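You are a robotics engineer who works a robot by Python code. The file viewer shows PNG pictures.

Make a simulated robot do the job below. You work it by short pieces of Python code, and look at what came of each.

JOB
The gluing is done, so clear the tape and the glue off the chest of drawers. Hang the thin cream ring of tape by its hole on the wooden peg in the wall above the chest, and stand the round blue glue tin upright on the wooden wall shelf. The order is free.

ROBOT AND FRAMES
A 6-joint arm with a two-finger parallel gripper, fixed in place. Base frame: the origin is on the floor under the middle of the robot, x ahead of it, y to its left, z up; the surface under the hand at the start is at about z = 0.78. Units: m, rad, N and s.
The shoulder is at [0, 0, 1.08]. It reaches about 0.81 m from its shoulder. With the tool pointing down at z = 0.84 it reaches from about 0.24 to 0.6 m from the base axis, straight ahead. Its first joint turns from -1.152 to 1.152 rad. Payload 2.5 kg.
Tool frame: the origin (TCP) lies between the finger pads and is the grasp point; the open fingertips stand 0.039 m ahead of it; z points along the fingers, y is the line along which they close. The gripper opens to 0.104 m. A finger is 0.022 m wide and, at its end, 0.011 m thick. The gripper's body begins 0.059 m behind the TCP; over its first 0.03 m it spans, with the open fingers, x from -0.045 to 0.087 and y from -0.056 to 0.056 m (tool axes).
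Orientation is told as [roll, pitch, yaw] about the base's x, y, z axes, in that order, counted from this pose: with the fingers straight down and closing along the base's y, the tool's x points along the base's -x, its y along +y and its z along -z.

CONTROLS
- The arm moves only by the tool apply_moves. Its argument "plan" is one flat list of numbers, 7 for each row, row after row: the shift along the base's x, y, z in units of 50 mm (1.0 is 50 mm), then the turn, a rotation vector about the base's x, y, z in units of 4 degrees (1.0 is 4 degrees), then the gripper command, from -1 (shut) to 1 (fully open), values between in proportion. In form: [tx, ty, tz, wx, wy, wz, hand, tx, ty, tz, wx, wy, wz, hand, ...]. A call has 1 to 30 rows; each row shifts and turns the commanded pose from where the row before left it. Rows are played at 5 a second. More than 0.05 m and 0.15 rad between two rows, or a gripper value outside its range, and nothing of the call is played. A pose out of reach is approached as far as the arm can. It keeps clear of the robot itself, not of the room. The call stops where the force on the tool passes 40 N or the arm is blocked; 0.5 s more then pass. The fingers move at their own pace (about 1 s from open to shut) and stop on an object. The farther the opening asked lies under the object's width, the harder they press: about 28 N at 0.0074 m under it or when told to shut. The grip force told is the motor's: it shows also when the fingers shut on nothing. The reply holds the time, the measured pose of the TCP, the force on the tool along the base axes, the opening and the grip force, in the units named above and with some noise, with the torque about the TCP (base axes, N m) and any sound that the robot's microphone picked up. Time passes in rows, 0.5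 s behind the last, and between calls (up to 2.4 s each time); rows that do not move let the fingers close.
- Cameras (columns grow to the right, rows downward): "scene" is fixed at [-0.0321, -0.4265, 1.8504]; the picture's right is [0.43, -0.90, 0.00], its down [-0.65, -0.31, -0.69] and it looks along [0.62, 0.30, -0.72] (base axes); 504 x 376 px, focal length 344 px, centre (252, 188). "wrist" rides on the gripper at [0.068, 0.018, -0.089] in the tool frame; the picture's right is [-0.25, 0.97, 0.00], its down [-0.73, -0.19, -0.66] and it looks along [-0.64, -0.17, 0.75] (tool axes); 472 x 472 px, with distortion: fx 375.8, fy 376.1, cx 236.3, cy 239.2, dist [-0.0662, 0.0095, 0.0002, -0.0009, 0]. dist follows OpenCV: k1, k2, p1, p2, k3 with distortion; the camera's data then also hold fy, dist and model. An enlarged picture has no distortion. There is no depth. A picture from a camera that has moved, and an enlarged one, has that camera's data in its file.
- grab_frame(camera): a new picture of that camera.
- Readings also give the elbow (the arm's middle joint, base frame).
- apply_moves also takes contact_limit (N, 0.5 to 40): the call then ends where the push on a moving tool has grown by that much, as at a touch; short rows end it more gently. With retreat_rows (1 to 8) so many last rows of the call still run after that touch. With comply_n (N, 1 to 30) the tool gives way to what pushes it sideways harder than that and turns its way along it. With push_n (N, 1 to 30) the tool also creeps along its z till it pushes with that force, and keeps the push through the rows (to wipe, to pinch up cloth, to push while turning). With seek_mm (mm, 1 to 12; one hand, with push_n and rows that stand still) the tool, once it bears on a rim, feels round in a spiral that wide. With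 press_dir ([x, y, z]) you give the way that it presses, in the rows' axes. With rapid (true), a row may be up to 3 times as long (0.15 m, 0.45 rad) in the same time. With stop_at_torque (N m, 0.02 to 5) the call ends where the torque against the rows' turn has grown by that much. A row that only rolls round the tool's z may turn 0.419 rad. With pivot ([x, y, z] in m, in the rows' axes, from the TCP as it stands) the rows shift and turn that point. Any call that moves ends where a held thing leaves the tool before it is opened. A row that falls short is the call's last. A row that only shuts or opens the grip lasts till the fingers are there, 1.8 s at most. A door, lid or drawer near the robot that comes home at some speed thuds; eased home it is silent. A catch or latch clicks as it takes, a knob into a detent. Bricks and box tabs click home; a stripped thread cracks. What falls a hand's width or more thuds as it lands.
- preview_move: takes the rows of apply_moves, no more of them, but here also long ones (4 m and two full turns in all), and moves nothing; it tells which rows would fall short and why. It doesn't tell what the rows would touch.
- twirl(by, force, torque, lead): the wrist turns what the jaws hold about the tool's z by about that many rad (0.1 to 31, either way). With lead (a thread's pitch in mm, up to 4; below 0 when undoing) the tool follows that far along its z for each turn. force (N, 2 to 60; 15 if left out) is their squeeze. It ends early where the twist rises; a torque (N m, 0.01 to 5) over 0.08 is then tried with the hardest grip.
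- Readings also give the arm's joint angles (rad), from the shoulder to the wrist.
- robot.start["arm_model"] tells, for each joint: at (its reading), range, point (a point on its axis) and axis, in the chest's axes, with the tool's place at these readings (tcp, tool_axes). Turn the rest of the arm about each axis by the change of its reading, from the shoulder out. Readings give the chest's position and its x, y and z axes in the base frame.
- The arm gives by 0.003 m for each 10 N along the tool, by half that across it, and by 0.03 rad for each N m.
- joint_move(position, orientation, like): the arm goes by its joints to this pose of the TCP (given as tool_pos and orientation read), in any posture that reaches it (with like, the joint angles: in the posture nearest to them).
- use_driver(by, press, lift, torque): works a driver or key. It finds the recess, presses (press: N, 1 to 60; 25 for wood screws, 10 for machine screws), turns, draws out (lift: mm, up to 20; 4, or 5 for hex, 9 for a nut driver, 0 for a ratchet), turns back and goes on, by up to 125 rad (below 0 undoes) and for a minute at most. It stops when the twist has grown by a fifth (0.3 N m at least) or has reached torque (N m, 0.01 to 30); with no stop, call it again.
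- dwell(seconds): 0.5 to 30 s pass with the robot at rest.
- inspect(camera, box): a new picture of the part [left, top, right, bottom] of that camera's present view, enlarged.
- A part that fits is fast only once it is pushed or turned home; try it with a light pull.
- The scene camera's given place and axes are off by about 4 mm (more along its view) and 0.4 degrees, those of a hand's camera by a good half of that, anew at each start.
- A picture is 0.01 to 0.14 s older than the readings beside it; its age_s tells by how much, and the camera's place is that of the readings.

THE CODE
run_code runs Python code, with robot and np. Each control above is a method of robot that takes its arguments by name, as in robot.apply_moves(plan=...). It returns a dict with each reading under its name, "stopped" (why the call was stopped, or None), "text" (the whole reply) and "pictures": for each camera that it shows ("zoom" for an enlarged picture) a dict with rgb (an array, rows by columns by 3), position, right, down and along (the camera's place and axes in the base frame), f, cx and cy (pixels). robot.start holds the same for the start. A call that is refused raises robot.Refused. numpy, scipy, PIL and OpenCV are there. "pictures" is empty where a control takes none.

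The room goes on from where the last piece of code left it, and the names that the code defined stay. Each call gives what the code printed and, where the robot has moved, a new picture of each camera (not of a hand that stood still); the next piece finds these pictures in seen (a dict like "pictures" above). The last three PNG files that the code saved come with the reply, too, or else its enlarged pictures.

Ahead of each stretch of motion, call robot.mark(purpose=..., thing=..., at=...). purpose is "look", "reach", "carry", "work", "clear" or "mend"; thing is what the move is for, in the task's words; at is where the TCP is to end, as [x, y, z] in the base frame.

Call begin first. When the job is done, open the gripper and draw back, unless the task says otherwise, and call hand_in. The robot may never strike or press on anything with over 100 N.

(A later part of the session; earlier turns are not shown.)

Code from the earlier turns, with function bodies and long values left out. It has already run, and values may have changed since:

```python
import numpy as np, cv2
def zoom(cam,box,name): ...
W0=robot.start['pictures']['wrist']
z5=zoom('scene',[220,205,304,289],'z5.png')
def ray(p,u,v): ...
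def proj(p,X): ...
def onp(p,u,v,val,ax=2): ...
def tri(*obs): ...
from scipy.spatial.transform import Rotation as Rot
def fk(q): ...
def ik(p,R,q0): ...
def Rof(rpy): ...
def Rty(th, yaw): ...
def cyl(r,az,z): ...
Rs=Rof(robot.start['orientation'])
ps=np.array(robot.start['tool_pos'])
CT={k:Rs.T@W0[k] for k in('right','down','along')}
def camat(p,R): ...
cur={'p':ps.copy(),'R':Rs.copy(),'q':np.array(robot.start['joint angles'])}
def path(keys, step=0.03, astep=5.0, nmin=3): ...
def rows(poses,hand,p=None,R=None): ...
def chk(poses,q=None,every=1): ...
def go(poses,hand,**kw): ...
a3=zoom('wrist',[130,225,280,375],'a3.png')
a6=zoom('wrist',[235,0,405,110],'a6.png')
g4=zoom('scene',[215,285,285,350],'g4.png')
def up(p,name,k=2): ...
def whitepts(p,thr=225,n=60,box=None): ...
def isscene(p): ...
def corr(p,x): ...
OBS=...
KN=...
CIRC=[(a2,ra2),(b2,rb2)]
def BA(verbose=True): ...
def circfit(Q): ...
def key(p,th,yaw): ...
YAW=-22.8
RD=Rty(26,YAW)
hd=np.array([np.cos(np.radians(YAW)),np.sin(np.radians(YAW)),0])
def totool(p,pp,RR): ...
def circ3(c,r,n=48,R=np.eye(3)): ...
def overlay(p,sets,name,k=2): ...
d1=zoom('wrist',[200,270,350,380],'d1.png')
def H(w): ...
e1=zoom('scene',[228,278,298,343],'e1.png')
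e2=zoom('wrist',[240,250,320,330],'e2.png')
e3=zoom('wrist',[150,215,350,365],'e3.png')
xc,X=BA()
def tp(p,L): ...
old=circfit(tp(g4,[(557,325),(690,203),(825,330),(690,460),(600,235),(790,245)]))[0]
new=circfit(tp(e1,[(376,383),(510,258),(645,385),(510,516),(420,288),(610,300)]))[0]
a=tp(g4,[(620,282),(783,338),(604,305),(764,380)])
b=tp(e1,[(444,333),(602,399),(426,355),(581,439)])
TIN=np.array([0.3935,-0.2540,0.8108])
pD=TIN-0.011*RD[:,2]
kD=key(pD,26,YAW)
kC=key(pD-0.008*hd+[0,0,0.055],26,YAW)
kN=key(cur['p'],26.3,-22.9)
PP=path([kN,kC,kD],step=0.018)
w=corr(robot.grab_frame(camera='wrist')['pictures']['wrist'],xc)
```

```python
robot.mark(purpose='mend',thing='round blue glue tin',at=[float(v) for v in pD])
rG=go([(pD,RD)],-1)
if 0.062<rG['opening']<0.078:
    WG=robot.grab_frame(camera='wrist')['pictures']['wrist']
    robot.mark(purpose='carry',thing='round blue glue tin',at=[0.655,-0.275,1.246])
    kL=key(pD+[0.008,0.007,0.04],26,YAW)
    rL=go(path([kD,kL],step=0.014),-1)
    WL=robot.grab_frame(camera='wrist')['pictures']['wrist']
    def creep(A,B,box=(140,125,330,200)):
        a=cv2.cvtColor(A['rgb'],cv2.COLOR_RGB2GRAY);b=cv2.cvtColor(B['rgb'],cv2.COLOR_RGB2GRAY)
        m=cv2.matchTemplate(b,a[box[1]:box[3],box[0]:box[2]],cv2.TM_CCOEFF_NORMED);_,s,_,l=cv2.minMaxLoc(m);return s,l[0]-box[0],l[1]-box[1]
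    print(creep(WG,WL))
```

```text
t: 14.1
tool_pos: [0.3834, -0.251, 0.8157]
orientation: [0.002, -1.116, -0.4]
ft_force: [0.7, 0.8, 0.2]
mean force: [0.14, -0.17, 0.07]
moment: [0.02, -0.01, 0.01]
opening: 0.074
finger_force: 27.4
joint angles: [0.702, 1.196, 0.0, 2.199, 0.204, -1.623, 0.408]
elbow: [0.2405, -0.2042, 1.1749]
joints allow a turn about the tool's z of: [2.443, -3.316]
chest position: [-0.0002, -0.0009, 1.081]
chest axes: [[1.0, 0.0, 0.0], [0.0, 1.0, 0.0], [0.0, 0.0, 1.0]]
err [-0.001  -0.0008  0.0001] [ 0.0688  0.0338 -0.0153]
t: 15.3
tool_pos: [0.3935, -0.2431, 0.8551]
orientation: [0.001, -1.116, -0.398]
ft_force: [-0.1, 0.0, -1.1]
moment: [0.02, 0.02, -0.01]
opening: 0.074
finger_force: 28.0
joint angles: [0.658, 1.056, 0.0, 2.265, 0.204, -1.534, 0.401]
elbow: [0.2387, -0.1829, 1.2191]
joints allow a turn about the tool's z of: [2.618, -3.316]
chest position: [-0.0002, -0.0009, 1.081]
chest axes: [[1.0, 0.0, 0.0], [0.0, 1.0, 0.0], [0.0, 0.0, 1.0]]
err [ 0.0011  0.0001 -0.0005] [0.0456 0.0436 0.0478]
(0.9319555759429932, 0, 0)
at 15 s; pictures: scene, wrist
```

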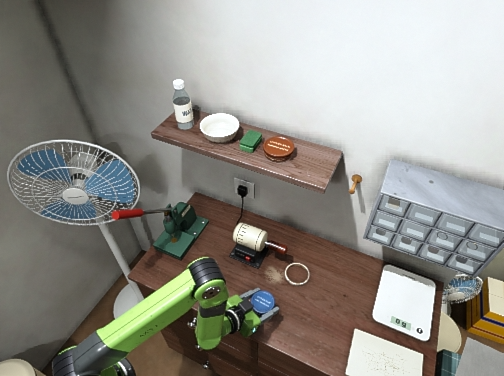

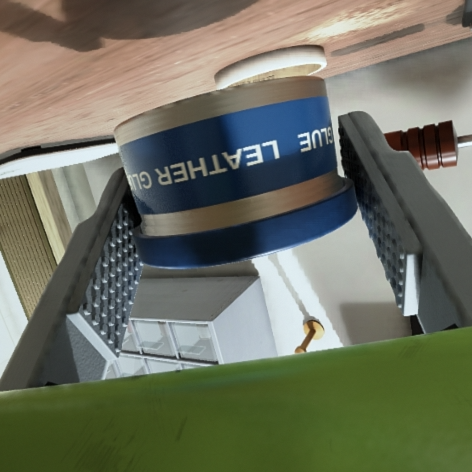

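```python
kE=[0.59,YAW,1.275,26,YAW]
PP=path([kL,[0.474,-27.5,0.955,26,YAW],[0.495,YAW,1.10,26,YAW],[0.535,YAW,1.23,26,YAW],kE],step=0.027)
pv=robot.preview_move(plan=rows(PP,-1))['text'];print(len(PP),pv)
robot.mark(purpose='carry',thing='round blue glue tin',at=[0.655,-0.275,1.246])
if 'every row' in pv:
    rE=go(PP,-1)
    WL=robot.grab_frame(camera='wrist')['pictures']['wrist'];print(creep(WG,WL))
```

```text
22 every row is in reach
t: 20.2
tool_pos: [0.5423, -0.229, 1.2743]
orientation: [0.002, -1.123, -0.4]
ft_force: [-0.5, -0.9, -1.6]
moment: [-0.04, 0.01, 0.01]
opening: 0.074
finger_force: 27.9
joint angles: [0.403, 0.321, 0.0, 1.424, -0.058, 0.314, -0.101]
elbow: [0.1183, -0.05, 1.3847]
joints allow a turn about the tool's z of: [3.142, -2.967]
chest position: [-0.0002, -0.0009, 1.081]
chest axes: [[1.0, 0.0, 0.0], [0.0, 1.0, 0.0], [0.0, 0.0, 1.0]]
err [-0.0016 -0.0004 -0.0007] [-0.0873 -0.3356 -0.0152]
(0.6913198232650757, 0, 0)
at 20 s; pictures: scene, wrist
```

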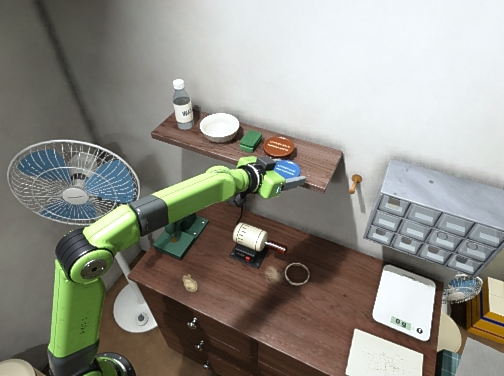

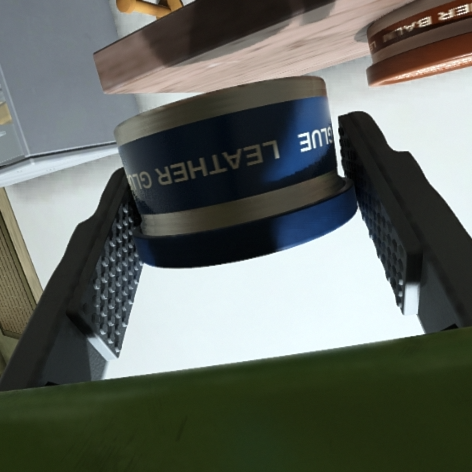

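```python
WF=seen['wrist']
f1=zoom('wrist',[70,0,190,120],'f1.png')
f2=zoom('scene',[250,125,350,200],'f2.png')
sh=np.array([[0.5985,y,z] for y in np.arange(-0.3283,-0.1,0.01) for z in (1.211,1.19)]+[[x,-0.3283,1.211] for x in np.arange(.6,.771,.01)])
overlay(corr(WF,xc),[sh,circ3([.6755,-.1637,1.211],.040),circ3([.6755,-.1637,1.239],.0434),[X['pegtip'],X['pegbase']]],'ov.png')
TS=np.array([0.665,-0.2795,1.211+0.0308]);pS=TS-0.012*RD[:,2]
kS=key(pS+[0,0,0.007],26,YAW);print(kS)
PP=path([kE,[0.675,YAW,1.268,26,YAW],kS],step=0.022)
chk(PP)
print(robot.preview_move(plan=rows(PP+[(pS,RD)],-1))['text'])
overlay(corr(f2,xc),[circ3([*TS[:2],1.211],.0335)],'f2.png')
```

```text
f1.png (472, 472, 3) {'position': array([ 0.4483, -0.1712,  1.2525]), 'right': array([0.4747, 0.8499, 0.229 ]), 'down': array([-0.3304, -0.0692,  0.9413]), 'along': array([ 0.8158, -0.5225,  0.2479]), 'f': 1380.2, 'cx': 638.5, 'cy': 912.8, 'age_s': 0.041}
f2.png (376, 504, 3) {'position': array([-0.0321, -0.4265,  1.8504]), 'right': array([ 0.4273, -0.9041,  0.    ]), 'down': array([-0.6539, -0.309 , -0.6906]), 'along': array([ 0.6244,  0.2951, -0.7232]), 'f': 1724.0, 'cx': 11.4, 'cy': 315.8, 'age_s': 0.018}
[np.float64(0.7105640746333964), np.float64(-22.797007331768544), np.float64(1.2540604537614688), 26, -22.8]
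0 [ 0.5505 -0.2314  1.2749] [ 0.4   0.35  0.    1.38 -0.09  0.34 -0.09] 0.0
1 [ 0.5634 -0.2368  1.2745] [ 0.4   0.4   0.    1.31 -0.09  0.37 -0.09] 0.0
2 [ 0.5825 -0.2449  1.2732] [ 0.4   0.47  0.    1.2  -0.1   0.41 -0.1 ] 0.0
3 [ 0.6013 -0.2527  1.2711] [ 0.4   0.54  0.    1.08 -0.12  0.46 -0.12] 0.0
4 [ 0.6196 -0.2605  1.2684] [ 0.4   0.62  0.    0.95 -0.13  0.52 -0.13] 0.0
5 [ 0.6376 -0.268   1.2631] [ 0.4   0.71  0.    0.81 -0.15  0.59 -0.15] 0.0
6 [ 0.6493 -0.2729  1.2572] [ 0.4   0.77  0.    0.71 -0.16  0.63 -0.16] 0.0
7 [ 0.6551 -0.2753  1.2541] [ 0.4   0.81  0.    0.65 -0.17  0.65 -0.17] 0.0
every row is in reach
at 20 s; pictures: scene, wrist, f1.png, ov.png, f2.png
```

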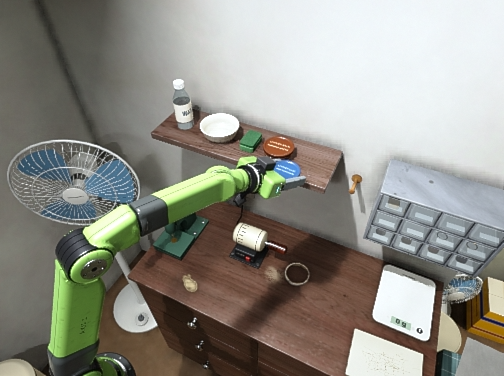

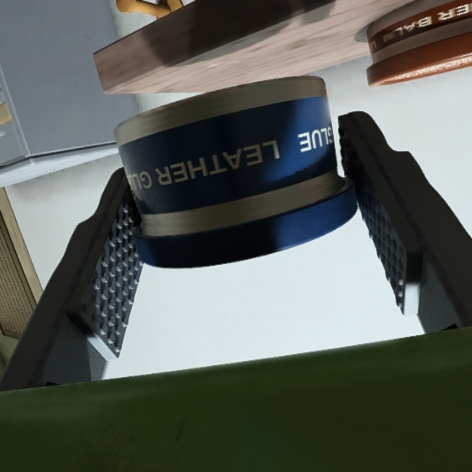

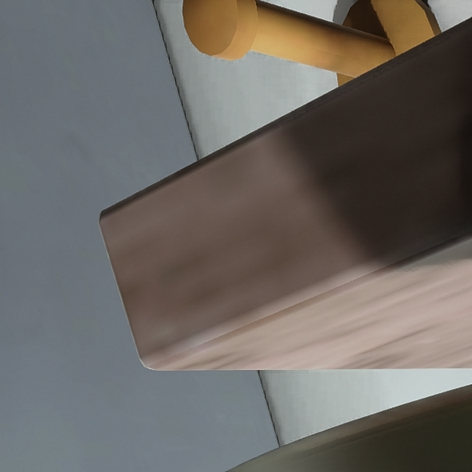

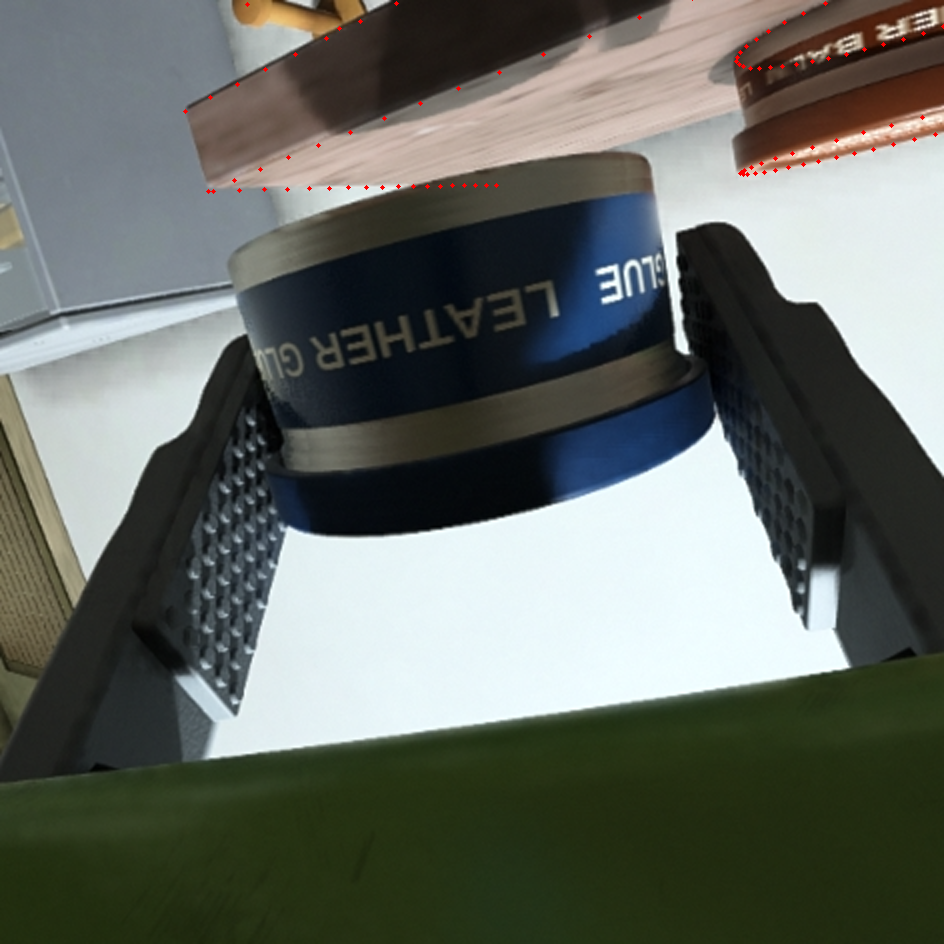

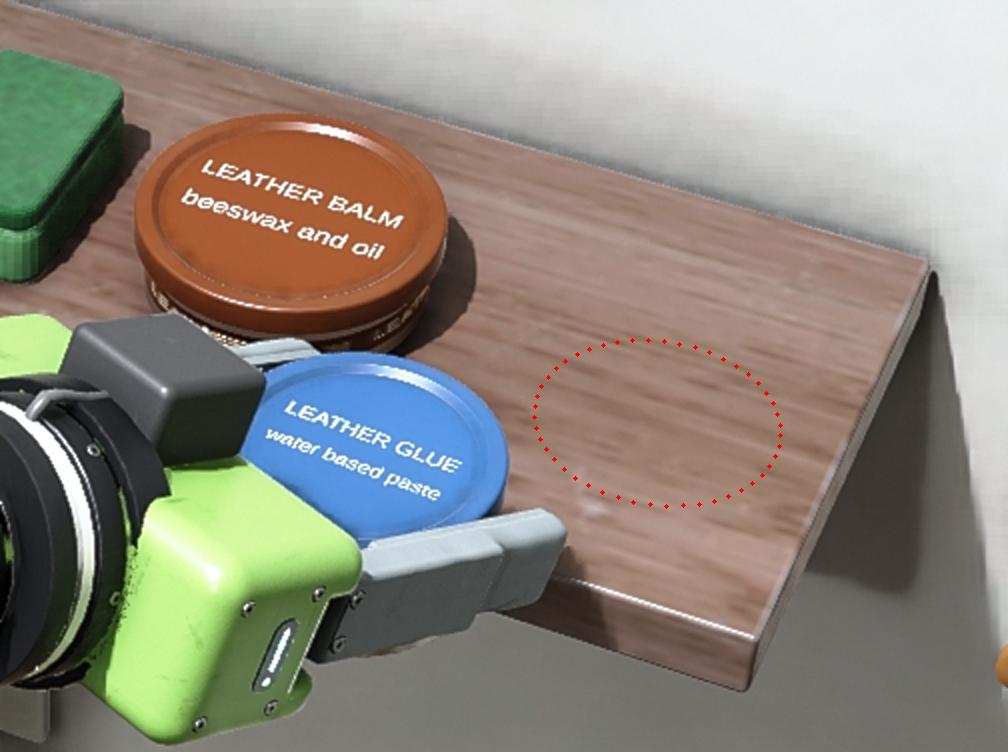

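```python
TS=np.array([0.665,-0.278,1.211+0.0308]);pS=TS-0.012*RD[:,2]
azS=key(pS,26,0)[1];RS=Rty(26.2,azS)
kS=key(pS+[0,0,0.006],26.2,azS)
PP=path([kE,[0.675,azS,1.268,26.1,azS],kS],step=0.022)
robot.mark(purpose='carry',thing='round blue glue tin',at=[float(v) for v in pS])
r1=go(PP,-1)
if r1['stopped'] is None:
    r2=go([(pS+[0,0,dz],RS) for dz in (0.004,0.002,0.0005,-0.001,-0.002,-0.003)],-1,contact_limit=3.5)
    print(robot.dwell(seconds=0.5)['text'])
f2=zoom('scene',[265,120,365,195],'f2.png')
```

```text
t: 22.2
tool_pos: [0.6554, -0.2739, 1.2518]
orientation: [0.004, -1.119, -0.4]
ft_force: [0.2, -0.7, -1.3]
moment: [0.02, 0.01, -0.02]
opening: 0.074
finger_force: 28.0
joint angles: [0.398, 0.805, 0.0, 0.668, -0.162, 0.641, -0.164]
elbow: [0.2373, -0.0967, 1.2885]
joints allow a turn about the tool's z of: [3.142, -2.793]
chest position: [-0.0002, -0.0009, 1.081]
chest axes: [[1.0, 0.0, 0.0], [0.0, 1.0, 0.0], [0.0, 0.0, 1.0]]
err [ 0.0003 -0.0001 -0.0013] [-0.0289 -0.3284 -0.027 ]
t: 24.0
tool_pos: [0.6551, -0.2746, 1.2443]
orientation: [0.004, -1.117, -0.4]
ft_force: [-0.1, -0.1, -0.3]
moment: [0.0, 0.03, 0.0]
opening: 0.074
finger_force: 28.0
joint angles: [0.398, 0.799, 0.0, 0.702, -0.154, 0.607, -0.155]
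elbow: [0.236, -0.0991, 1.2888]
joints allow a turn about the tool's z of: [3.142, -2.793]
chest position: [-0.0002, -0.0009, 1.081]
chest axes: [[1.0, 0.0, 0.0], [0.0, 1.0, 0.0], [0.0, 0.0, 1.0]]
stopped in row 6: the force on the tool changed by as much as was asked; the commanded pose now lies on the row's line, as far along as the tool got
err [ 0.     -0.0008  0.0002] [ 0.0157 -0.2229 -0.0271]
t: 24.5
tool_pos: [0.6551, -0.2746, 1.2443]
orientation: [0.004, -1.119, -0.4]
ft_force: [-0.4, -0.8, 0.4]
mean force: [0.23, -0.21, -0.36]
moment: [0.01, 0.05, 0.01]
opening: 0.074
finger_force: 28.0
joint angles: [0.398, 0.798, 0.0, 0.702, -0.154, 0.607, -0.155]
elbow: [0.236, -0.0991, 1.2888]
chest position: [-0.0002, -0.0009, 1.081]
chest axes: [[1.0, 0.0, 0.0], [0.0, 1.0, 0.0], [0.0, 0.0, 1.0]]
f2.png (376, 504, 3) {'position': array([-0.0321, -0.4265,  1.8504]), 'right': array([ 0.4273, -0.9041,  0.    ]), 'down': array([-0.6539, -0.309 , -0.6906]), 'along': array([ 0.6244,  0.2951, -0.7232]), 'f': 1724.0, 'cx': -63.8, 'cy': 340.9, 'age_s': 0.04}
at 25 s; pictures: scene, wrist, f2.png
```

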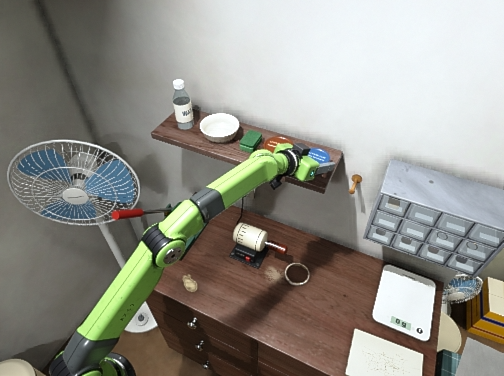

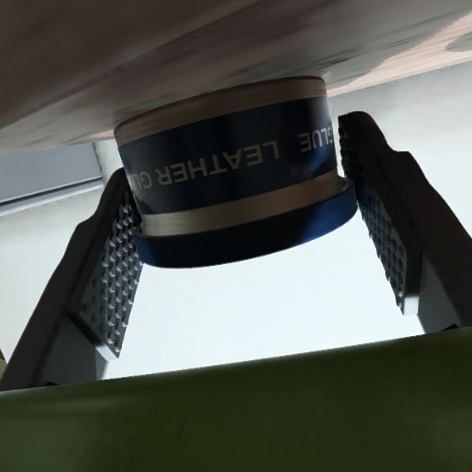

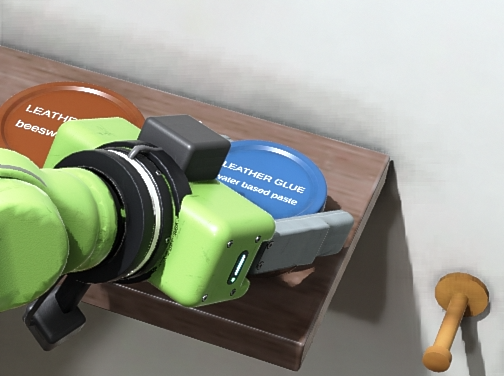

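```python
ct=totool(W0,ps,Rs)
print(proj(ct,[[.0105,-.052,.039],[-.0105,-.052,.039],[.0105,.052,.039],[-.0105,.052,.039]]))
for uv,y in [((104,167.5),-.052),((127,207),-.052),((378,100),.052),((379,153),.052)]: print(onp(ct,*uv,y,1))
def boxpts(lo,hi,s=0.005):
    g=np.stack(np.meshgrid(*[np.linspace(a,b,max(2,int((b-a)/s)+1)) for a,b in zip(lo,hi)]),-1).reshape(-1,3)
    return g[(np.isclose(g,lo)|np.isclose(g,hi)).any(1)]
def handpts(w):
    cam=boxpts([-.02,-.02,-.03],[.02,.02,0.002])@np.array([CT['right'],CT['down'],CT['along']])+CT['position']
    return np.vstack([boxpts([-.011,w/2,-.059],[.011,w/2+.014,.039],.003),boxpts([-.011,-w/2-.014,-.059],[.011,-w/2,.039],.003),
     boxpts([-.024,-.057,-.125],[.024,.057,-.059]),boxpts([-.046,-.02,-.115],[0,.02,-.07]),boxpts([-.045,-.045,-.25],[.045,.045,-.11],.01),cam])
def dbox(P,lo,hi): return np.linalg.norm(np.maximum(0,np.maximum(np.array(lo)-P,P-np.array(hi))),axis=1).min()
def dcyl(P,c,ax,lo,hi,r):
    o=[i for i in range(3) if i!=ax];a=np.maximum(0,np.maximum(lo-P[:,ax],P[:,ax]-hi));b=np.maximum(0,np.linalg.norm(P[:,o]-c,axis=1)-r);return np.hypot(a,b).min()
def clear(poses,Q):
    out={}
    for i,(p,R) in enumerate(poses):
        P=p+Q@R.T
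        d={'shelf':dbox(P,[.597,-.329,1.187],[.77,.22,1.21]),'cab':dbox(P,[.615,-.8,1.03],[.77,-.46,1.226]),'wall':.769-P[:,0].max(),'chest':dbox(P,[.319,-.77,0],[.77,.21,.78]),
         'burn':dcyl(P,[.60,.867],1,-.25,-.17,.018),'motor':dbox(P,[.54,-.172,.78],[.66,-.04,.915]),'balm':dcyl(P,[.6755,-.1637],2,1.21,1.24,.0445),'tin':dcyl(P,[.665,-.2788],2,1.21,1.25,.0372),
         'peg':min(dcyl(P,[-.3893,1.1205],0,.706,.77,.005),dcyl(P,[-.3893,1.1205],0,.706,.713,.008))}
        for k,v in d.items():
            if k not in out or v<out[k][0]: out[k]=(round(float(v),4),i)
    return out
RING=np.array([0.577,-0.299,0.786]);azR=np.degrees(np.arctan2(RING[1],RING[0]));THR=52
RR=Rty(THR,azR);hR=np.array([np.cos(np.radians(azR)),np.sin(np.radians(azR)),0])
corner=np.r_[RING[:2],0.7815]-0.002*hR
pR=corner-RR@[0.0105,0,0.039];print('pR',pR,'ring in tool',RR.T@(RING-pR))
kN=key(cur['p'],26.2,azS)
kP=key(pR-0.04*RR[:,2],THR,azR);kP2=key(pR-0.13*RR[:,2],THR-1,azR)
P1=path([kN,[0.66,azS,1.258,26.2,azS],[0.59,azS,1.255,27,azS],[0.545,-23.8,1.19,31,-23.8],[0.53,-26,1.05,42,-26],kP2,kP],step=0.03)
print(len(P1));chk(P1,every=2)
print(clear(P1[:6],handpts(.087)));print(clear(P1[6:],handpts(.104)));print(clear([(pR,RR)],handpts(.104)))
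print(robot.preview_move(plan=rows(P1+[(pR,RR)],1))['text'])
```

```text
[[105.6963 169.589 ]
 [128.2946 210.7764]
 [374.2711 104.9976]
 [375.91   156.5152]]
[ 0.0117 -0.052   0.0386]
[-0.0089 -0.052   0.0396]
[0.0143 0.052  0.0341]
[-0.0065  0.052   0.0346]
pR [ 0.5613 -0.2908  0.8187] ring in tool [ 0.0062 -0.      0.0367]
24
0 [ 0.6476 -0.2713  1.2476] [ 0.4   0.76  0.    0.78 -0.14  0.57 -0.15] 0.0
2 [ 0.6096 -0.2548  1.258 ] [ 0.4   0.57  0.    1.07 -0.11  0.44 -0.11] 0.0
4 [ 0.5597 -0.234   1.2564] [ 0.4   0.39  0.    1.38 -0.08  0.31 -0.08] 0.0
6 [ 0.5222 -0.2213  1.2378] [ 0.4   0.28  0.    1.59 -0.06  0.22 -0.05] 0.0
8 [ 0.4978 -0.2201  1.1867] [ 0.42  0.26  0.    1.77 -0.02  0.09 -0.02] 0.0
10 [ 0.4871 -0.2238  1.1378] [ 0.43  0.31  0.    1.86 -0.01  0.01  0.  ] 0.0
12 [ 0.4794 -0.2286  1.0858] [ 0.45  0.39  0.    1.91  0.01 -0.05  0.01] 0.0
14 [ 0.4759 -0.2342  1.0344] [ 0.46  0.48  0.    1.93  0.03 -0.1   0.02] 0.0
16 [ 0.4786 -0.243   0.9823] [ 0.47  0.61  0.    1.89  0.03 -0.11  0.03] 0.0
18 [ 0.4872 -0.2522  0.9326] [ 0.48  0.75  0.    1.81  0.03 -0.12  0.03] 0.0
20 [ 0.5059 -0.2622  0.889 ] [ 0.48  0.89  0.    1.69  0.03 -0.13  0.03] 0.0
22 [ 0.5333 -0.2764  0.8564] [ 0.48  1.03  0.    1.51  0.02 -0.07  0.02] 0.0
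23 [ 0.5394 -0.2795  0.8502] [ 0.48  1.06  0.    1.47  0.02 -0.05  0.01] 0.0
{'shelf': (0.0106, 0), 'cab': (0.1211, 0), 'wall': (0.0624, 0), 'chest': (0.4154, 0), 'burn': (0.3188, 0), 'motor': (0.2836, 0), 'balm': (0.0075, 2), 'tin': (0.0058, 1), 'peg': (0.1178, 0)}
{'shelf': (0.0198, 0), 'cab': (0.1821, 0), 'wall': (0.1702, 17), 'chest': (0.0327, 17), 'burn': (0.0062, 17), 'motor': (0.0283, 11), 'balm': (0.0474, 0), 'tin': (0.0873, 0), 'peg': (0.219, 0)}
{'shelf': (0.1873, 0), 'cab': (0.2019, 0), 'wall': (0.1484, 0), 'chest': (0.0012, 0), 'burn': (0.0062, 0), 'motor': (0.0387, 0), 'balm': (0.2288, 0), 'tin': (0.2368, 0), 'peg': (0.2713, 0)}
every row is in reach
at 25 s; pictures: scene, wrist
```

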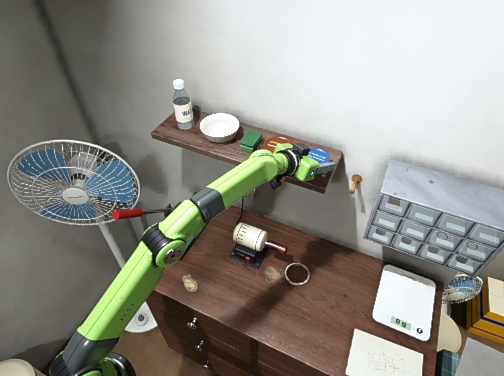

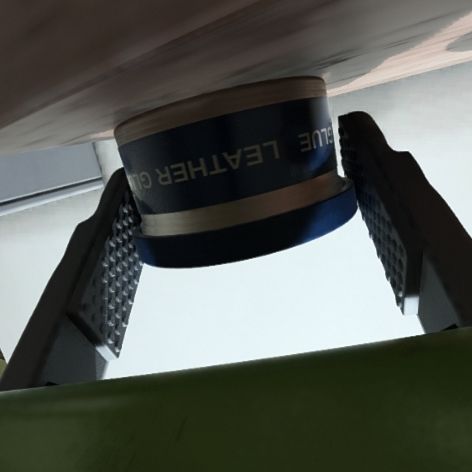

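```python
THR=48;RR=Rty(THR,azR);pR=corner-RR@[0.0105,0,0.039]
kP=key(pR-0.045*RR[:,2],THR,azR);kP2=key(pR-0.125*RR[:,2]+[0,0,0.005],THR,azR)
P1=path([kN,[0.66,azS,1.26,26.2,azS],[0.59,azS,1.256,27,azS],[0.545,-23.8,1.19,31,-23.8],[0.527,-26,1.05,40,-26],kP2,kP],step=0.03)
print(len(P1),clear(P1[:6],handpts(.087)));print(clear(P1[6:],handpts(.099)));print(clear([(pR,RR)],handpts(.099)))
robot.mark(purpose='clear',thing='round blue glue tin',at=[float(v) for v in P1[5][0]])
r=go([(cur['p'],cur['R'])],H(.087))
if r['opening']>0.083:
    r=go(P1[:6],H(.087))
    f2=zoom('scene',[275,120,355,190],'f2.png')
    f3=zoom('wrist',[100,0,340,240],'f3.png')
```

```text
24 {'shelf': (0.011, 0), 'cab': (0.1211, 0), 'wall': (0.0623, 0), 'chest': (0.4159, 0), 'burn': (0.3192, 0), 'motor': (0.2841, 0), 'balm': (0.0075, 2), 'tin': (0.0058, 1), 'peg': (0.1182, 0)}
{'shelf': (0.0205, 0), 'cab': (0.1833, 0), 'wall': (0.1771, 17), 'chest': (0.0346, 17), 'burn': (0.0119, 17), 'motor': (0.0309, 11), 'balm': (0.0481, 0), 'tin': (0.0857, 0), 'peg': (0.2191, 0)}
{'shelf': (0.2052, 0), 'cab': (0.2119, 0), 'wall': (0.1504, 0), 'chest': (0.0012, 0), 'burn': (0.0119, 0), 'motor': (0.0387, 0), 'balm': (0.2462, 0), 'tin': (0.2566, 0), 'peg': (0.2818, 0)}
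t: 25.1
tool_pos: [0.6551, -0.2746, 1.2444]
orientation: [0.004, -1.117, -0.401]
ft_force: [-0.1, -0.3, -0.2]
mean force: [0.3, -0.14, -0.14]
moment: [-0.01, -0.03, 0.01]
opening: 0.0871
finger_force: 0.0
joint angles: [0.398, 0.799, 0.0, 0.702, -0.154, 0.607, -0.155]
elbow: [0.236, -0.0991, 1.2888]
joints allow a turn about the tool's z of: [3.142, -2.793]
chest position: [-0.0002, -0.0009, 1.081]
chest axes: [[1.0, 0.0, 0.0], [0.0, 1.0, 0.0], [0.0, 0.0, 1.0]]
err [0.     0.     0.0001] [ 0.      0.     -0.0573]
t: 26.8
tool_pos: [0.5395, -0.2251, 1.2576]
orientation: [-0.003, -1.099, -0.39]
ft_force: [0.5, 0.6, 0.0]
moment: [0.0, 0.0, 0.0]
opening: 0.0871
finger_force: 0.0
joint angles: [0.394, 0.319, 0.0, 1.47, -0.084, 0.293, -0.065]
elbow: [0.119, -0.0512, 1.3834]
joints allow a turn about the tool's z of: [3.142, -2.967]
chest position: [-0.0002, -0.0009, 1.081]
chest axes: [[1.0, 0.0, 0.0], [0.0, 1.0, 0.0], [0.0, 0.0, 1.0]]
err [-0.0009  0.0009  0.0028] [-0.1106 -0.0624  0.1983]
f2.png (376, 504, 3) {'position': array([-0.0321, -0.4265,  1.8504]), 'right': array([ 0.4273, -0.9041,  0.    ]), 'down': array([-0.6539, -0.309 , -0.6906]), 'along': array([ 0.6244,  0.2951, -0.7232]), 'f': 1847.1, 'cx': -86.4, 'cy': 365.3, 'age_s': 0.023}
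f3.png (472, 472, 3) {'position': array([ 0.4448, -0.1655,  1.2383]), 'right': array([0.4785, 0.8489, 0.2242]), 'down': array([-0.3062, -0.0781,  0.9488]), 'along': array([ 0.823 , -0.5228,  0.2226]), 'f': 714.1, 'cx': 267.8, 'cy': 470.5, 'age_s': 0.046}
at 27 s; pictures: scene, wrist, f2.png, f3.png
```

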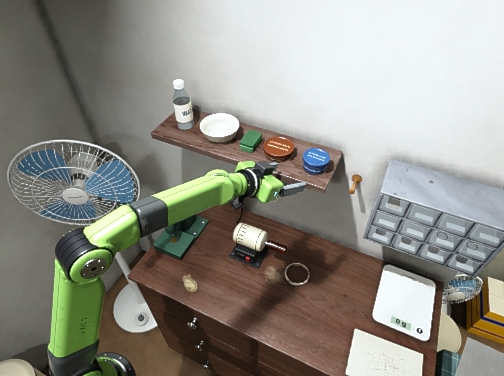

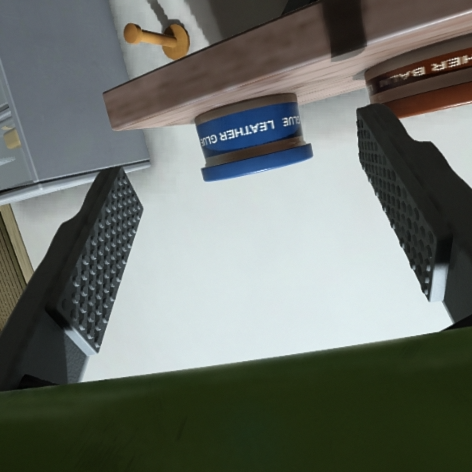

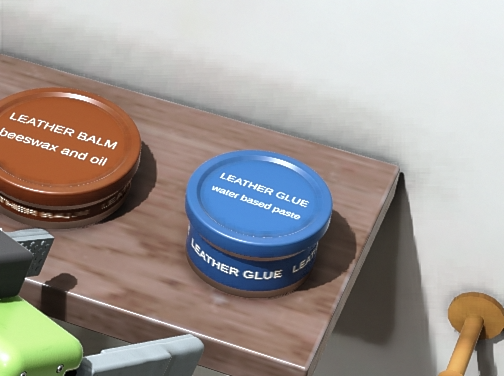

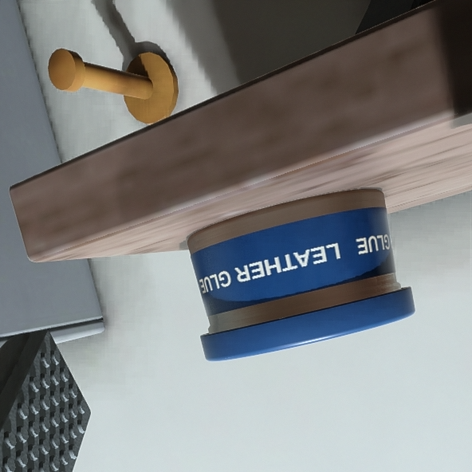

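```python
kN=key(cur['p'],27.1,azS)
P2=path([kN,[0.545,-23.8,1.19,31,-23.8],[0.527,-26,1.05,40,-26],kP2,kP],step=0.031)
print(len(P2),clear(P2,handpts(.099)))
pv=robot.preview_move(plan=rows(P2,H(.099)))['text'];print(pv)
robot.mark(purpose='reach',thing='thin cream ring of tape',at=[float(v) for v in pR])
if 'every row' in pv:
    rP=go(P2,H(.099))
    h1=zoom('wrist',[110,10,350,250],'h1.png')
    h2=zoom('scene',[245,225,325,300],'h2.png')
    overlay(corr(h1,xc),[circ3([*RING[:2],.792],.042),circ3([*RING[:2],.792],.038),circ3([*RING[:2],.78],.042)],'h1.png')
```

```text
18 {'shelf': (0.0147, 0), 'cab': (0.1758, 0), 'wall': (0.1736, 0), 'chest': (0.0346, 17), 'burn': (0.0119, 17), 'motor': (0.0314, 12), 'balm': (0.0376, 0), 'tin': (0.0756, 0), 'peg': (0.2127, 0)}
every row is in reach
t: 30.9
tool_pos: [0.5319, -0.2748, 0.8537]
orientation: [-0.007, -0.734, -0.471]
ft_force: [-0.2, 0.8, 0.0]
moment: [-0.01, -0.01, 0.04]
opening: 0.0991
finger_force: 0.0
joint angles: [0.476, 1.03, 0.0, 1.573, 0.065, -0.223, 0.044]
elbow: [0.2641, -0.134, 1.2279]
joints allow a turn about the tool's z of: [2.967, -3.142]
chest position: [-0.0002, -0.0009, 1.081]
chest axes: [[1.0, 0.0, 0.0], [0.0, 1.0, 0.0], [0.0, 0.0, 1.0]]
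err [-0.0003  0.001   0.0027] [-0.2902  0.0871  0.1383]
h1.png (472, 472, 3) {'position': array([ 0.4432, -0.2074,  0.8753]), 'right': array([0.6095, 0.7753, 0.1657]), 'down': array([ 0.005 , -0.2128,  0.9771]), 'along': array([ 0.7928, -0.5948, -0.1336]), 'f': 715.8, 'cx': 247.9, 'cy': 450.7, 'age_s': 0.017}
h2.png (376, 504, 3) {'position': array([-0.0321, -0.4265,  1.8504]), 'right': array([ 0.4273, -0.9041,  0.    ]), 'down': array([-0.6539, -0.309 , -0.6906]), 'along': array([ 0.6244,  0.2951, -0.7232]), 'f': 1724.0, 'cx': 86.6, 'cy': -185.5, 'age_s': 0.028}
at 31 s; pictures: scene, wrist, h2.png, h1.png
```

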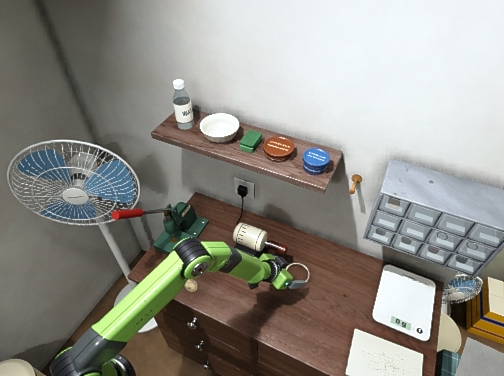

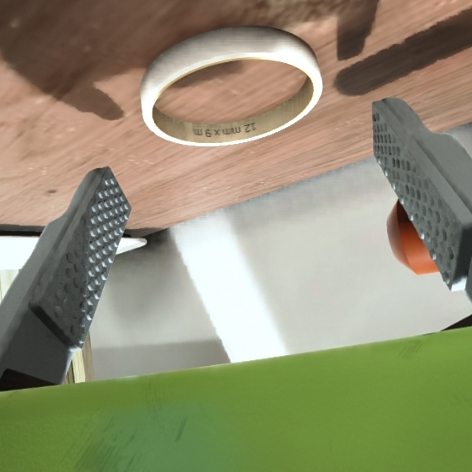

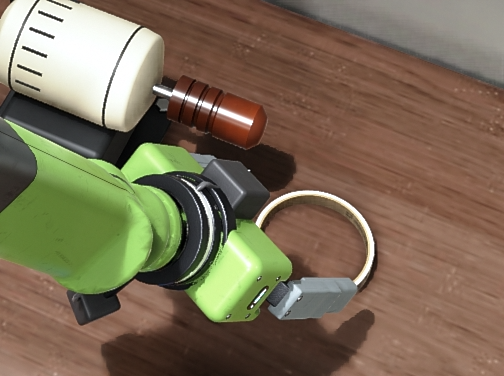

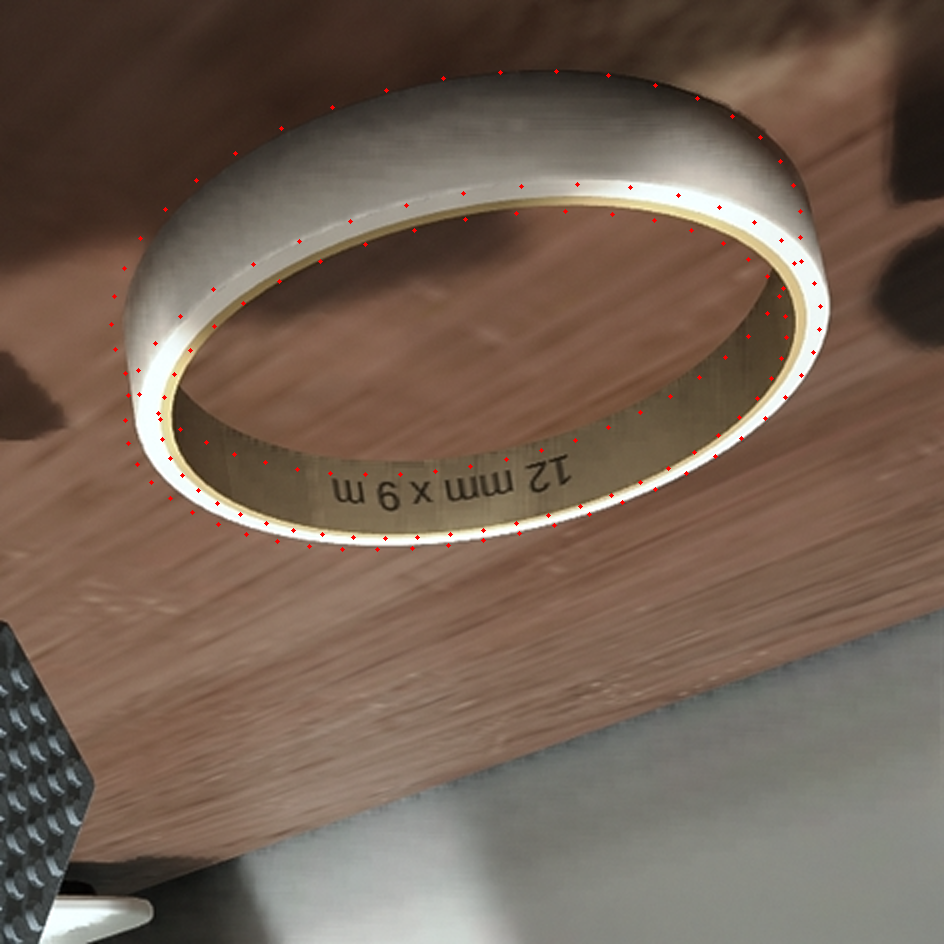

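```python
WP=seen['wrist']
i1=zoom('wrist',[75,150,155,230],'i1.png')
i2=zoom('wrist',[345,85,425,165],'i2.png')
i3=zoom('wrist',[365,180,470,285],'i3.png')
pP=np.array(rP['tool_pos']);RP=Rof(rP['orientation'])
def fing(s,w): return np.array([[x,s*w/2,.039] for x in np.linspace(-.011,.011,12)]+[[x,s*w/2,z] for x in(-.011,.011) for z in np.arange(0.001,.039,.002)])
overlay(corr(i1,xc),[pP+fing(-1,.0991)@RP.T],'i1.png');overlay(corr(i2,xc),[pP+fing(1,.0991)@RP.T],'i2.png')
Ry=Rot.from_euler('x',90,degrees=True).as_matrix()
overlay(corr(i3,xc),[circ3([.60,-.25,.867],.018,R=Ry)],'i3.png',1)
```

```text
i1.png (472, 472, 3) {'position': array([ 0.4432, -0.2074,  0.8753]), 'right': array([0.6095, 0.7753, 0.1657]), 'down': array([ 0.005 , -0.2128,  0.9771]), 'along': array([ 0.7928, -0.5948, -0.1336]), 'f': 2158.0, 'cx': 940.0, 'cy': 522.3, 'age_s': 0.017}
i2.png (472, 472, 3) {'position': array([ 0.4432, -0.2074,  0.8753]), 'right': array([0.6095, 0.7753, 0.1657]), 'down': array([ 0.005 , -0.2128,  0.9771]), 'along': array([ 0.7928, -0.5948, -0.1336]), 'f': 2092.6, 'cx': -610.8, 'cy': 885.9, 'age_s': 0.017}
i3.png (472, 472, 3) {'position': array([ 0.4432, -0.2074,  0.8753]), 'right': array([0.6095, 0.7753, 0.1657]), 'down': array([ 0.005 , -0.2128,  0.9771]), 'along': array([ 0.7928, -0.5948, -0.1336]), 'f': 1599.8, 'cx': -552.6, 'cy': 265.4, 'age_s': 0.017}
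at 31 s; pictures: i1.png, i2.png, i3.png
```

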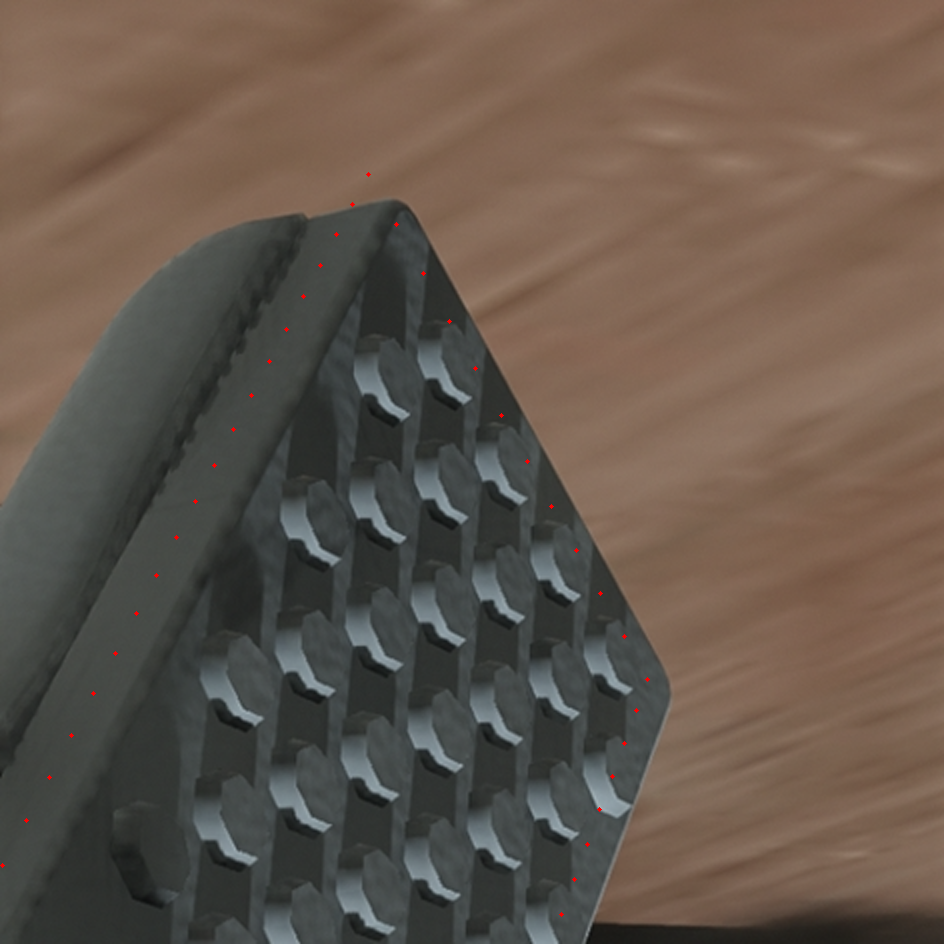

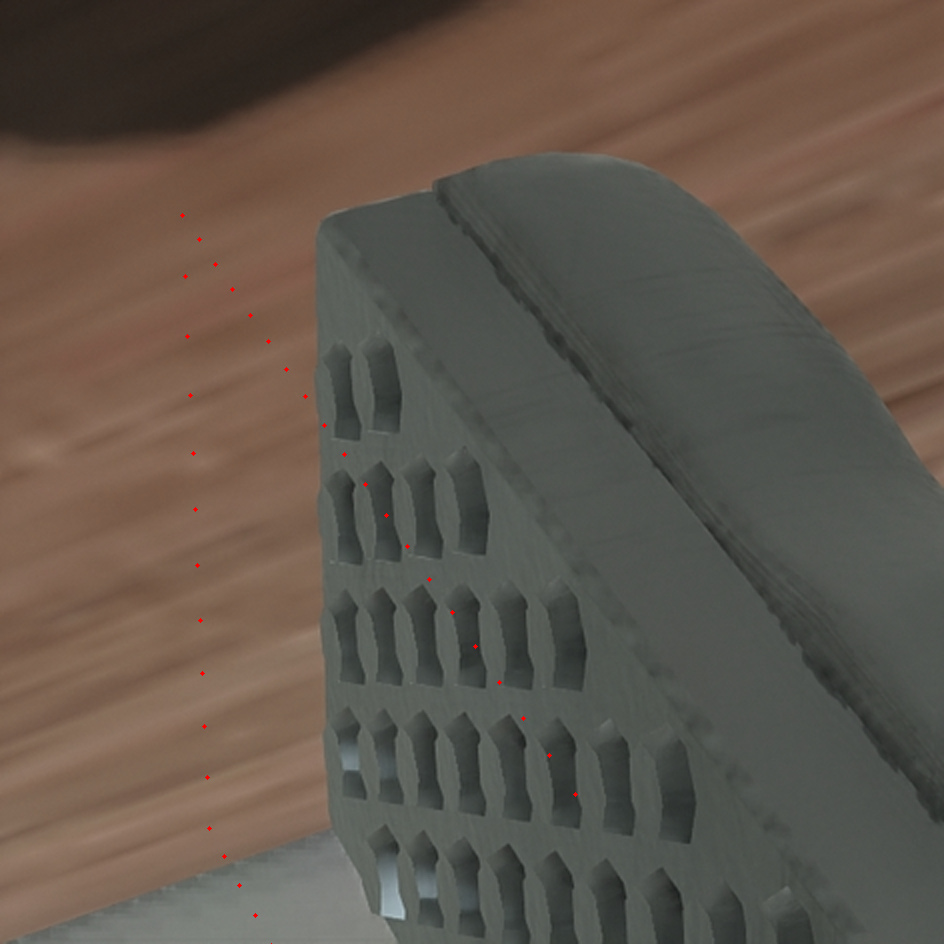

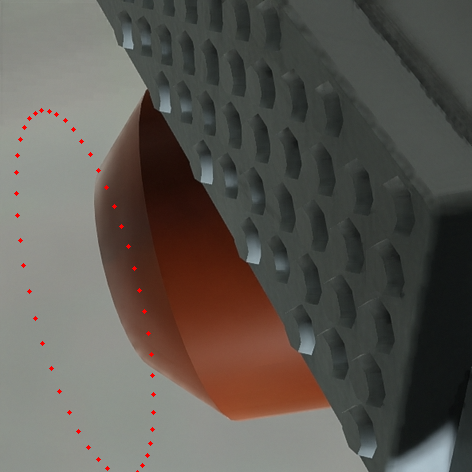

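```python
wb=.04955+.0007
KN+= [(i1,402/2,190/2,pP+RP@[.0107,-wb,.039]),(i1,672/2,685/2,pP+RP@[-.0107,-wb,.039]),(i2,315/2,218/2,pP+RP@[.0107,wb,.039]),(i2,331/2,828/2,pP+RP@[-.0107,wb,.039])]
rh=np.array([(148,412),(185,491),(280,529),(400,540),(560,515),(700,457),(790,382),(818,305),(770,230),(680,195),(560,189),(420,211),(290,258),(195,325)])/2
CIRC.append((h1,np.repeat(rh,3,0)))
OBS['r1'].append((h1,569/2,457/2));OBS['rm'].append((h1,332/2,479/2))
OBS['pegtip']+=[(f3,62,69)];OBS['pegbase']+=[(f3,148,88)]
OBS['shbot']+=[(f3,9,186),(f1,97,212)];OBS['shtop']+=[(f3,28,262),(f1,143,370)]
xc,X=BA()
print('burnisher tip',tri((corr(z5,xc),367,205),(corr(a6,xc),42,232),(corr(i3,xc),120,275)))
c=corr(h1,xc)
print('outer',circfit(np.array([onp(c,u/2,v/2,xc[14]) for u,v in [(135,410),(830,305),(400,546),(560,178),(700,464),(180,497),(780,225)]])))
print('inner',circfit(np.array([onp(c,u/2,v/2,xc[14]) for u,v in [(172,415),(796,315),(400,534),(560,205),(320,262),(700,448)]])))
```

```text
rms 0.46647856956084505 2.7695401336749605
scene [-0.0047 -0.001  -0.0063] [ 0.0023 -0.2162  0.1073] wrist [-0.0023 -0.0011 -0.0016] [ 0.1748 -0.1194 -0.0788]
ring [ 0.5782 -0.3014  0.7899  0.0405] [0.0009 0.0006 0.0006 0.0002]
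L [ 0.3947 -0.2427  0.8176] [0.001  0.0008 0.0011]
Et [ 0.3979 -0.2885  0.8186] [0.001  0.001  0.0011]
w [ 0.3855 -0.2418  0.8189] [0.001  0.0008 0.0012]
boltR [ 0.5518 -0.1612  0.7895] [0.0021 0.0012 0.0035]
boltL [ 0.5524 -0.0607  0.7888] [0.0024 0.0011 0.0042]
sbl [0.766  0.036  0.8656] [0.0038 0.0011 0.004 ]
sbr [ 0.7645 -0.0472  0.867 ] [0.0032 0.001  0.0033]
str [ 0.7662 -0.0477  0.9477] [0.003  0.001  0.0027]
stl [0.7682 0.0363 0.9454] [0.0036 0.0011 0.0033]
pegtip [ 0.7068 -0.3908  1.1196] [0.0011 0.0009 0.0007]
pegbase [ 0.7676 -0.3909  1.1197] [0.0014 0.001  0.0007]
shtop [ 0.5981 -0.3294  1.2095] [0.0012 0.0011 0.0006]
shbot [ 0.5992 -0.3299  1.1882] [0.0012 0.0011 0.0007]
cab [ 0.6264 -0.4627  1.2235] [0.0017 0.0014 0.001 ]
cabback [ 0.7699 -0.4625  1.2228] [0.0018 0.0013 0.0012]
r1 [ 0.6146 -0.3126  0.7823] [0.0014 0.0009 0.001 ]
rm [ 0.5892 -0.3372  0.7822] [0.0013 0.001  0.0009]
cabbf [ 0.6294 -0.4616  1.0311] [0.0013 0.0013 0.0009]
cabbb [ 0.768  -0.4611  1.0309] [0.002  0.0015 0.001 ]
burnisher tip (array([ 0.6024, -0.2506,  0.865 ]), [0.001, 0.0015, 0.0008])
outer (array([ 0.5785, -0.301 ,  0.0422]), np.float64(0.0003622032479878856))
inner (array([ 0.5786, -0.3008,  0.038 ]), np.float64(0.0002959971568409145))
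at 31 s; pictures: none, as the robot has not moved
```

```python
RING=np.array([0.5784,-0.3010,0.784]);azR=np.degrees(np.arctan2(RING[1],RING[0]))
RR=Rty(THR,azR);hR=np.array([np.cos(np.radians(azR)),np.sin(np.radians(azR)),0])
corner=np.r_[RING[:2],0.7795]-0.001*hR
pR=corner-RR@[0.0107,0,0.039];print(pR)
kR=key(pR,THR,azR)
robot.mark(purpose='reach',thing='thin cream ring of tape',at=[float(v) for v in pR])
rR=go(path([kP,kR],step=0.008),H(.099),contact_limit=4)
w=robot.grab_frame(camera='wrist')['pictures']['wrist'];up(w,'w.png')
print('corner',np.array(rR['tool_pos'])+Rof(rR['orientation'])@[.0107,0,.039])
h2=zoom('scene',[260,235,325,300],'h2.png')
```

```text
[ 0.5614 -0.2922  0.8156]
t: 33.5
tool_pos: [0.5602, -0.2908, 0.8166]
orientation: [-0.007, -0.734, -0.471]
ft_force: [0.5, -0.2, 0.2]
moment: [0.0, 0.02, -0.02]
opening: 0.0991
finger_force: 0.0
joint angles: [0.478, 1.189, 0.0, 1.346, 0.033, -0.145, 0.033]
elbow: [0.2813, -0.1458, 1.1805]
joints allow a turn about the tool's z of: [2.967, -3.142]
chest position: [-0.0002, -0.0009, 1.081]
chest axes: [[1.0, 0.0, 0.0], [0.0, 1.0, 0.0], [0.0, 0.0, 1.0]]
err [-0.0012  0.0014  0.001 ] [-0.2901  0.0874  0.2377]
corner [ 0.5763 -0.2993  0.7805]
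h2.png (376, 504, 3) {'position': array([-0.0321, -0.4265,  1.8504]), 'right': array([ 0.4273, -0.9041,  0.    ]), 'down': array([-0.6539, -0.309 , -0.6906]), 'along': array([ 0.6244,  0.2951, -0.7232]), 'f': 1989.2, 'cx': 17.7, 'cy': -271.9, 'age_s': 0.021}
at 34 s; pictures: scene, wrist, w.png, h2.png
```

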